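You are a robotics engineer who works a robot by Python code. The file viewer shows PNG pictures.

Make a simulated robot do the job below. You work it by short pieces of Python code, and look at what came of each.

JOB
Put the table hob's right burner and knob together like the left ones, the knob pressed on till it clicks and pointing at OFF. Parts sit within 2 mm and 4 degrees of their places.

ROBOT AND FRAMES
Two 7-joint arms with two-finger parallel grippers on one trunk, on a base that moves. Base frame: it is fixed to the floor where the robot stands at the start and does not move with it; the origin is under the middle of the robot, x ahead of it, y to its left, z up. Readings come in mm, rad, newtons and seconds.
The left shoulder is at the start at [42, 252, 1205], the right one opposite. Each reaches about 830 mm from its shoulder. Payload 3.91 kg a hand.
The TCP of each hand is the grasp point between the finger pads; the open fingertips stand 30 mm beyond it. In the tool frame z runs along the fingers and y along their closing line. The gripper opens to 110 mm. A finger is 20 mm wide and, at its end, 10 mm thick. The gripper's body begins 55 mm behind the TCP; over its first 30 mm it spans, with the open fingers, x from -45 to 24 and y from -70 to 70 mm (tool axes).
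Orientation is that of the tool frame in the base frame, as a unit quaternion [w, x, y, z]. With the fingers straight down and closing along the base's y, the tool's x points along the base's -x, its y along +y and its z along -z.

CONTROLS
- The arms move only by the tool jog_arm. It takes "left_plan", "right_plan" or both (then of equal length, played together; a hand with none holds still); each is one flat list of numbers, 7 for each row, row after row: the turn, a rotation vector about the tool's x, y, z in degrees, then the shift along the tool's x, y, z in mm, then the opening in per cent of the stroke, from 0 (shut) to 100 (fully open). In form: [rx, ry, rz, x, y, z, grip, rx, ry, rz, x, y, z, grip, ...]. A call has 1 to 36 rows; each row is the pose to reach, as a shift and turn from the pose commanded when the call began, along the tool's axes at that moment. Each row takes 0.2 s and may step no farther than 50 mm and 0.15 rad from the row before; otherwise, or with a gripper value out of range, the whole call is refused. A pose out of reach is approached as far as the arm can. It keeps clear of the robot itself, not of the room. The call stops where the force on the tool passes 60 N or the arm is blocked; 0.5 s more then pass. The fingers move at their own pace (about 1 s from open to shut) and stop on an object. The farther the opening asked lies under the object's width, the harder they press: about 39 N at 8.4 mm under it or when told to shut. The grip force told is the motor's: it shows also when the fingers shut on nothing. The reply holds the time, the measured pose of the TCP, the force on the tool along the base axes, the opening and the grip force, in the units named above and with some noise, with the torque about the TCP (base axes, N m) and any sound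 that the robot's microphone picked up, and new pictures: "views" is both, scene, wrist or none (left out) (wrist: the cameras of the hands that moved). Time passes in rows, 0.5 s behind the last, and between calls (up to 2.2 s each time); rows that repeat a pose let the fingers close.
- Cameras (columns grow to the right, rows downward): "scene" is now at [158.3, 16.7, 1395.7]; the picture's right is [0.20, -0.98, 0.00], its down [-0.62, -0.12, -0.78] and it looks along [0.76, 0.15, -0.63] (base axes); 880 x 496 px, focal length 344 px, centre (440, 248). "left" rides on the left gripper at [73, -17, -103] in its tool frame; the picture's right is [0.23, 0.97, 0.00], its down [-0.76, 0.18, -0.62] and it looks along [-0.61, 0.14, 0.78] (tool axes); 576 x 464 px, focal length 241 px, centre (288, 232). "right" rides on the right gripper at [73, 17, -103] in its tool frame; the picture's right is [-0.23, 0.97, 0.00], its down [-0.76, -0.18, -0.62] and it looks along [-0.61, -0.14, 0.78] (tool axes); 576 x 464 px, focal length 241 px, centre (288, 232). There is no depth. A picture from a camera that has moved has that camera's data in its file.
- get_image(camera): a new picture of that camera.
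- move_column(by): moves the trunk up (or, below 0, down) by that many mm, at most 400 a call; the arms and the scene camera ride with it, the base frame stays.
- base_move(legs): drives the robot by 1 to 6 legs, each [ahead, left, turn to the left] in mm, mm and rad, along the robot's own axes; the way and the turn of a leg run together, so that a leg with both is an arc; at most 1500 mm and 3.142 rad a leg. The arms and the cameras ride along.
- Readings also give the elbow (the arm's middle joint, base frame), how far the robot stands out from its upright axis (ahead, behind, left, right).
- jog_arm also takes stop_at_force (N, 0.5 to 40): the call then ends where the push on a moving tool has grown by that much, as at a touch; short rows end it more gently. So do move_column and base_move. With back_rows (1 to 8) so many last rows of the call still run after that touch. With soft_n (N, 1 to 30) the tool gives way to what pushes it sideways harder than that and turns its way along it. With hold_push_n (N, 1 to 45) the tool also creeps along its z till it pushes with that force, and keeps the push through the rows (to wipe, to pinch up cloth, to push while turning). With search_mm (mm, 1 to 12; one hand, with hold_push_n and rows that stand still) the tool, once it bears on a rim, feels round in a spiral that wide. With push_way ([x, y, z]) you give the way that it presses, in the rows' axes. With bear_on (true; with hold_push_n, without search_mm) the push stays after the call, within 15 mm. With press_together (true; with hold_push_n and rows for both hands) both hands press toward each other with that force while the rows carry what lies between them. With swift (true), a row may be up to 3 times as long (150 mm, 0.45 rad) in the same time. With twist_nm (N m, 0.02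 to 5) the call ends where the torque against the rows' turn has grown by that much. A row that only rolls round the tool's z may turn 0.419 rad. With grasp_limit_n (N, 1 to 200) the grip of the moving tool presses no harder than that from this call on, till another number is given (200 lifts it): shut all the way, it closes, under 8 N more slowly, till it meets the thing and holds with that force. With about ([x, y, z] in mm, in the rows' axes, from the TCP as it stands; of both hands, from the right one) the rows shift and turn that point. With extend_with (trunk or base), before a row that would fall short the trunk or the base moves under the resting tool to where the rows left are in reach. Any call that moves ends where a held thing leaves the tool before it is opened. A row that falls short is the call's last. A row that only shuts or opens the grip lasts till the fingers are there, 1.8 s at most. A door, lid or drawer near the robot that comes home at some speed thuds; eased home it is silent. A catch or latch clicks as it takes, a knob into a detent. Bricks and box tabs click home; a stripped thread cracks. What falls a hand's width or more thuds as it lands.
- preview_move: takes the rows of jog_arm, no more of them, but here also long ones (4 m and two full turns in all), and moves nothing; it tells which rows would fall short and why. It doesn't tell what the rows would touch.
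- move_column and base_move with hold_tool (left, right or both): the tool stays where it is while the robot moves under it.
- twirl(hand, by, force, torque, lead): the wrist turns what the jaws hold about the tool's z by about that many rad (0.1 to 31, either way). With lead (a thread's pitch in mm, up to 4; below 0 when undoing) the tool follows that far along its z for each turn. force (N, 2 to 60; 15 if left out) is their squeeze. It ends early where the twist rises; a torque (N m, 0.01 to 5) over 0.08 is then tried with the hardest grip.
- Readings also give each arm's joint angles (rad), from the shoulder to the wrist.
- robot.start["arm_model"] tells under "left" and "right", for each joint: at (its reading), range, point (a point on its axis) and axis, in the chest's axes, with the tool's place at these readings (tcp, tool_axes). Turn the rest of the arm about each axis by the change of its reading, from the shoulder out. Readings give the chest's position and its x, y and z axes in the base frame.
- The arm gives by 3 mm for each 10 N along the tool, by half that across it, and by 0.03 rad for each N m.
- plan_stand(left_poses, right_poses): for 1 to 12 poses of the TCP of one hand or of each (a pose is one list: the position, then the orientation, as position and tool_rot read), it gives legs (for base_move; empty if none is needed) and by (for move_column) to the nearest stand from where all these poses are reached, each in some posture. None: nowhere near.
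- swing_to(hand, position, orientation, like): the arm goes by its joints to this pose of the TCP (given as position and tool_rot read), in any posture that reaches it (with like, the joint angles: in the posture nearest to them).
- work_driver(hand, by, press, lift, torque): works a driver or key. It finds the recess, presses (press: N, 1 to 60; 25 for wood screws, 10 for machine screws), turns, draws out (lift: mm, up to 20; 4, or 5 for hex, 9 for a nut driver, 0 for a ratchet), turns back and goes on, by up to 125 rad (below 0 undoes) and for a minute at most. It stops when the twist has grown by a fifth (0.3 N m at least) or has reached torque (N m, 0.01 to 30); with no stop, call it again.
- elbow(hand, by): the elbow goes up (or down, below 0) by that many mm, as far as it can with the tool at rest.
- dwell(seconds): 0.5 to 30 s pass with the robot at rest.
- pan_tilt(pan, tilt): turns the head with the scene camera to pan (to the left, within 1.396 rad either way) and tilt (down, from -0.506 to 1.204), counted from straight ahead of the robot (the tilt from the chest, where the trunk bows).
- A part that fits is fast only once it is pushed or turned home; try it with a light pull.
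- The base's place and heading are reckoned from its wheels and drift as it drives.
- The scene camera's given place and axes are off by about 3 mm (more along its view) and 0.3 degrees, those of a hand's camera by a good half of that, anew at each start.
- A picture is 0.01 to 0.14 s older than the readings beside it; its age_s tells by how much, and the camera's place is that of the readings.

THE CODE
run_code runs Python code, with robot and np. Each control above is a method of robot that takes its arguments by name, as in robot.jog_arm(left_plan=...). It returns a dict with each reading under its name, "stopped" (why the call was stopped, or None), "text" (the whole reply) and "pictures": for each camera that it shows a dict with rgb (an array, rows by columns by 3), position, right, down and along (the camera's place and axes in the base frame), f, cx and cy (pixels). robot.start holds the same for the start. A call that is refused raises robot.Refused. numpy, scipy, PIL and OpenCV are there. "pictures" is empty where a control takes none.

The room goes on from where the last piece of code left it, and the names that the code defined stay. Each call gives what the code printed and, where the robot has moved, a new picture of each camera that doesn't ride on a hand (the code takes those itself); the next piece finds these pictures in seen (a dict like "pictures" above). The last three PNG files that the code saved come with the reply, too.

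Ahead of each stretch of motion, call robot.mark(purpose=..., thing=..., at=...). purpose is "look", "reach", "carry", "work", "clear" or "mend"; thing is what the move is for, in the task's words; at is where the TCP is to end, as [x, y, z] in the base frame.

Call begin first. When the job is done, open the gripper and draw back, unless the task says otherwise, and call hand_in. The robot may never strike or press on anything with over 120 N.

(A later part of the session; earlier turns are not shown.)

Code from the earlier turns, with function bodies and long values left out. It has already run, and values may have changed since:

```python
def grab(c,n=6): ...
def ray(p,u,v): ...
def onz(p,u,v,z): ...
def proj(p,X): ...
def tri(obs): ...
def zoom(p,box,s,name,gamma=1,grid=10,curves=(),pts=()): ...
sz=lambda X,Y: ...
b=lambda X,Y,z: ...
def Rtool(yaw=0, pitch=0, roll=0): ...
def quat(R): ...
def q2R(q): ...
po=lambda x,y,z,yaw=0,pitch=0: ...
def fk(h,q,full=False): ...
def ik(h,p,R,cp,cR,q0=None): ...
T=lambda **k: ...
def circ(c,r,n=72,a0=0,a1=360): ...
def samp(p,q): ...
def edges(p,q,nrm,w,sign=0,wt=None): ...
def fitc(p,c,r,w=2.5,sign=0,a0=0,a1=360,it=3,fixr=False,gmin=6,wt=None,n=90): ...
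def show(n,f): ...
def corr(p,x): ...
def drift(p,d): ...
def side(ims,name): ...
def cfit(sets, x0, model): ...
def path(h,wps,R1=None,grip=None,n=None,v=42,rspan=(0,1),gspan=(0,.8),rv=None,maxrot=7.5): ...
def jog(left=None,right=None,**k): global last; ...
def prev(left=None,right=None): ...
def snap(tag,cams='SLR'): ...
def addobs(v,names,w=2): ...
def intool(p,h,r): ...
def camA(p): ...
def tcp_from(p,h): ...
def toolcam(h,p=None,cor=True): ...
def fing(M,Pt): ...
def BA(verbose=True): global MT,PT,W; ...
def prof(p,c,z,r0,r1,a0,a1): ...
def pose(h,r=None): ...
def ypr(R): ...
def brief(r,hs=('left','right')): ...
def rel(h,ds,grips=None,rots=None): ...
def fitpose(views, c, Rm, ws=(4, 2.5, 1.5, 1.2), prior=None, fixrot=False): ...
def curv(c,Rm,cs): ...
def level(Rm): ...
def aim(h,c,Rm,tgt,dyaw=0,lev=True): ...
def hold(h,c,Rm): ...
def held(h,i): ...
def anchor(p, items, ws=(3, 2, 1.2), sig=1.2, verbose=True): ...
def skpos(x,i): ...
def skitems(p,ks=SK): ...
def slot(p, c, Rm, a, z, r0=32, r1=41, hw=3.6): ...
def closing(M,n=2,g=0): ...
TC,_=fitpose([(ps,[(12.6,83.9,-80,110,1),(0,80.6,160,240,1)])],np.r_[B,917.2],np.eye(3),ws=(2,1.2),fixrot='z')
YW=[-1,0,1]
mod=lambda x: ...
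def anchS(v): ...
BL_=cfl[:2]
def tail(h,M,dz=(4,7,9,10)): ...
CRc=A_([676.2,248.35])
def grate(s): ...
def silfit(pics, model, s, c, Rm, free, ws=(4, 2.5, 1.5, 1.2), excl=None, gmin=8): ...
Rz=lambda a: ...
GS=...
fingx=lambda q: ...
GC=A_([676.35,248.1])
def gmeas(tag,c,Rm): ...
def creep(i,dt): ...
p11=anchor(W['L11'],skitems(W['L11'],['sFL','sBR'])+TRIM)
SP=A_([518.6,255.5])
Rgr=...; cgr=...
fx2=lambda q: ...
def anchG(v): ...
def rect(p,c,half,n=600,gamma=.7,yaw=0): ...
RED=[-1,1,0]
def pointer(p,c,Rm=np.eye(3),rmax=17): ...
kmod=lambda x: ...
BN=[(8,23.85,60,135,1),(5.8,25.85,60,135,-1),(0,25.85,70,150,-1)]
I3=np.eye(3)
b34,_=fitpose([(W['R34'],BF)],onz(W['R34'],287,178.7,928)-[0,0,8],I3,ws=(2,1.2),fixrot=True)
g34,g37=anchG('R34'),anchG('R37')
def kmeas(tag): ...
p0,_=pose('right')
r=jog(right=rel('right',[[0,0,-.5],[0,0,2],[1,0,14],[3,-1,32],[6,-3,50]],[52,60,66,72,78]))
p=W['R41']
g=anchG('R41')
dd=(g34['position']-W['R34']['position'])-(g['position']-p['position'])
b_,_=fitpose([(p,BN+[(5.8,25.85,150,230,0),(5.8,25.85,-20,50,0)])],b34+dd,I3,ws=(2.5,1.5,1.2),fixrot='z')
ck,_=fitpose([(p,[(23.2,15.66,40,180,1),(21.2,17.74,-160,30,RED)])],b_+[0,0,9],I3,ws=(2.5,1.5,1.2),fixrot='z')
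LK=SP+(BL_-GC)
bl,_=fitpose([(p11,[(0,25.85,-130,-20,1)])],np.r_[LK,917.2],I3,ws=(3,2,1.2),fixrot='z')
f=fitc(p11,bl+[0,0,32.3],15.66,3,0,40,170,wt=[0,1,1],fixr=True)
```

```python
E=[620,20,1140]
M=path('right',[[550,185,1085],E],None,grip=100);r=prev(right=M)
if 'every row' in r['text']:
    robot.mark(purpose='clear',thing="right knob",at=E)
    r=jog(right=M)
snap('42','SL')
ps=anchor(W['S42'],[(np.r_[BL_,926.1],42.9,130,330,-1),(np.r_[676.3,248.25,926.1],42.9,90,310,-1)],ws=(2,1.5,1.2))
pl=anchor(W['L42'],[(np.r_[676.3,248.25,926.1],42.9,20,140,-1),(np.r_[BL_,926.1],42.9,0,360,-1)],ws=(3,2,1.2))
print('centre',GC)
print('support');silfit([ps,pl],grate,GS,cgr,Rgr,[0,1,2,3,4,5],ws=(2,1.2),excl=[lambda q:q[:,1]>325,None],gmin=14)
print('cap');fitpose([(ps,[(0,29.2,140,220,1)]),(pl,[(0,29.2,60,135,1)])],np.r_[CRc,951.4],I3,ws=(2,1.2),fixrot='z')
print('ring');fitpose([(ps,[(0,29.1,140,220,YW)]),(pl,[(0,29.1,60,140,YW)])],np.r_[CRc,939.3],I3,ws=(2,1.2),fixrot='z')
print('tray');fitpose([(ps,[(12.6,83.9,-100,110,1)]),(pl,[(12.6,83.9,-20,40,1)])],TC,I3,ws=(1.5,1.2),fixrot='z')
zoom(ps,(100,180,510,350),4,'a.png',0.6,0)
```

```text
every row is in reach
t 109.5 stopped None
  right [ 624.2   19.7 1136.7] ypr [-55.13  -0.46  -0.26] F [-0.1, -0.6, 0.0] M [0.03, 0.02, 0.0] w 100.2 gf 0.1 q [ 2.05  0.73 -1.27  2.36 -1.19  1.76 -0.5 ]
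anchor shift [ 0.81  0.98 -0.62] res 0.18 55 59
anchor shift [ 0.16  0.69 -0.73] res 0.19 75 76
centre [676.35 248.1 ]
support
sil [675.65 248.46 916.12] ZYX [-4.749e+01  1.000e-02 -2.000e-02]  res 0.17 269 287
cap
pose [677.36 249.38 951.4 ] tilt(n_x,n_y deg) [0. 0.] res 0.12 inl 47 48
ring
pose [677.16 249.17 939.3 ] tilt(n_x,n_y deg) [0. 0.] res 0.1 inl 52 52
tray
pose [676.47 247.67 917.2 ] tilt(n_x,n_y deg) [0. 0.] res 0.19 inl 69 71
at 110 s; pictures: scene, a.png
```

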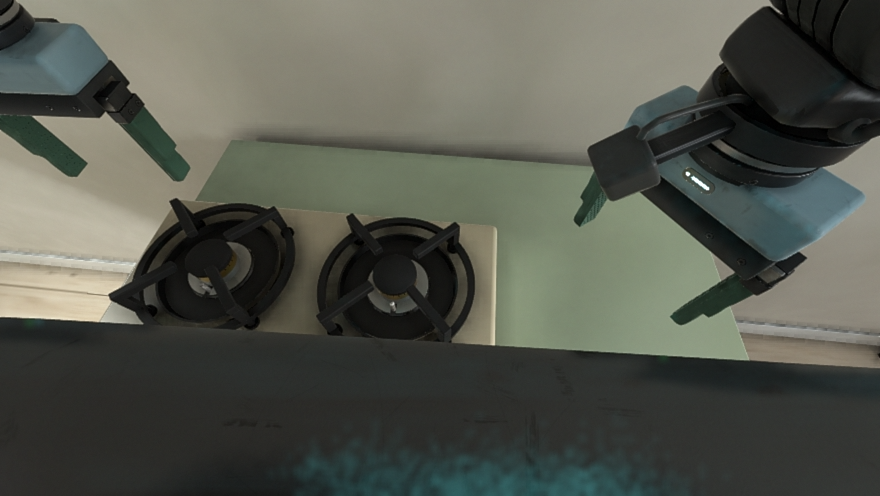

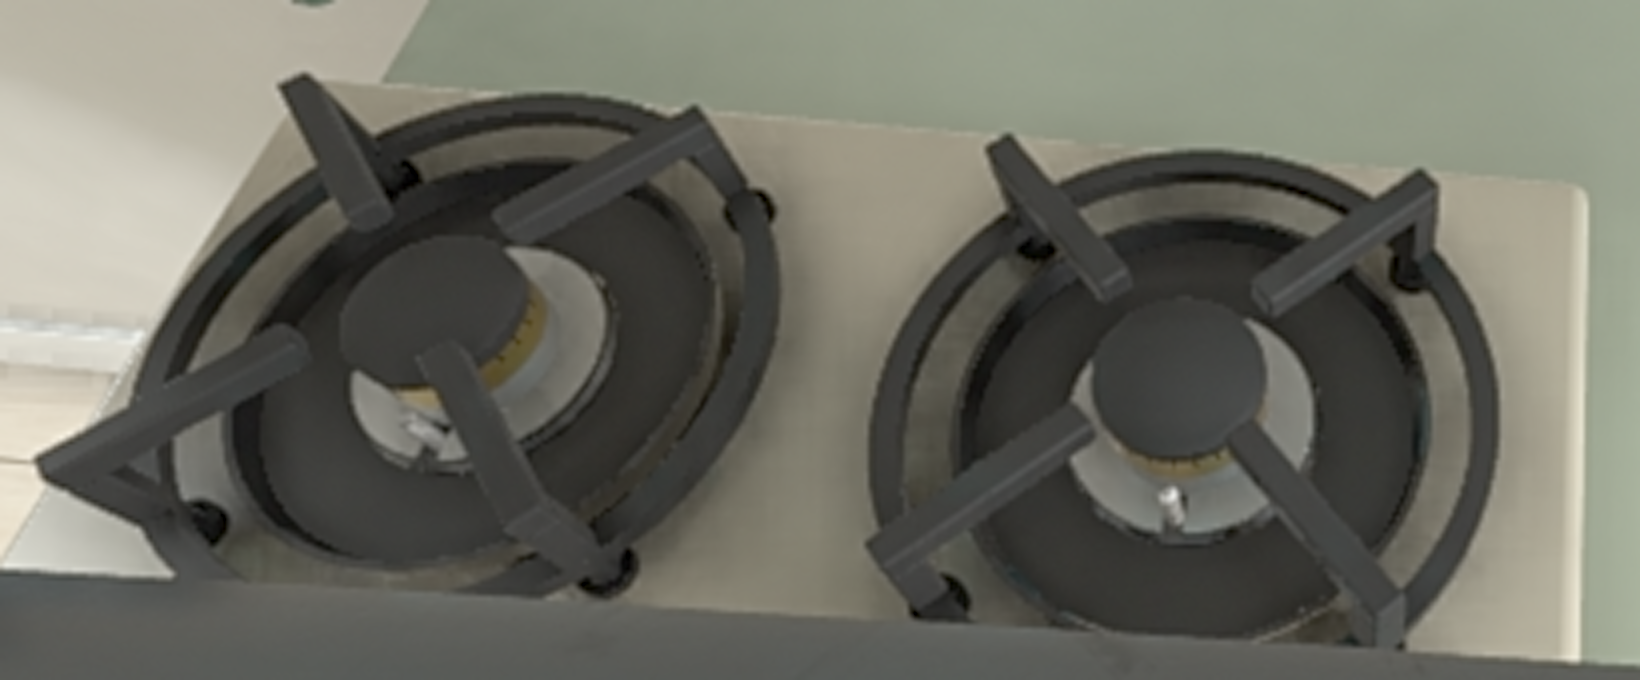

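```python
for tag in('27','28','29'):
    p=anchor(W['R'+tag],skitems(W['R'+tag],['sFR','sBL'])+[(TC+[0,0,12.6],83.9,0,360,1),(np.r_[676.3,248.25,926.1],42.9,0,360,-1)],ws=(4,3,2,1.2),verbose=False)
    a_=fitc(p,np.r_[677,249,956.3],29.2,2,1);b2=fitc(p,np.r_[676.3,248.25,926.1],42.9,2,-1)
    print(tag,'cap',(a_['c'][:2]-GC).round(2),round(a_['r'],2),'base',(b2['c'][:2]-GC).round(2),round(b2['r'],2))
```

```text
27 cap [0.81 0.75] 29.69 base [0.08 0.02] 43.13
28 cap [0.71 0.72] 29.69 base [-0.   -0.06] 43.11
29 cap [0.7  0.79] 29.71 base [0.01 0.  ] 43.12
at 110 s; pictures: none, as the robot has not moved
```

Request:
hand_in()

```text
Handed in.
```

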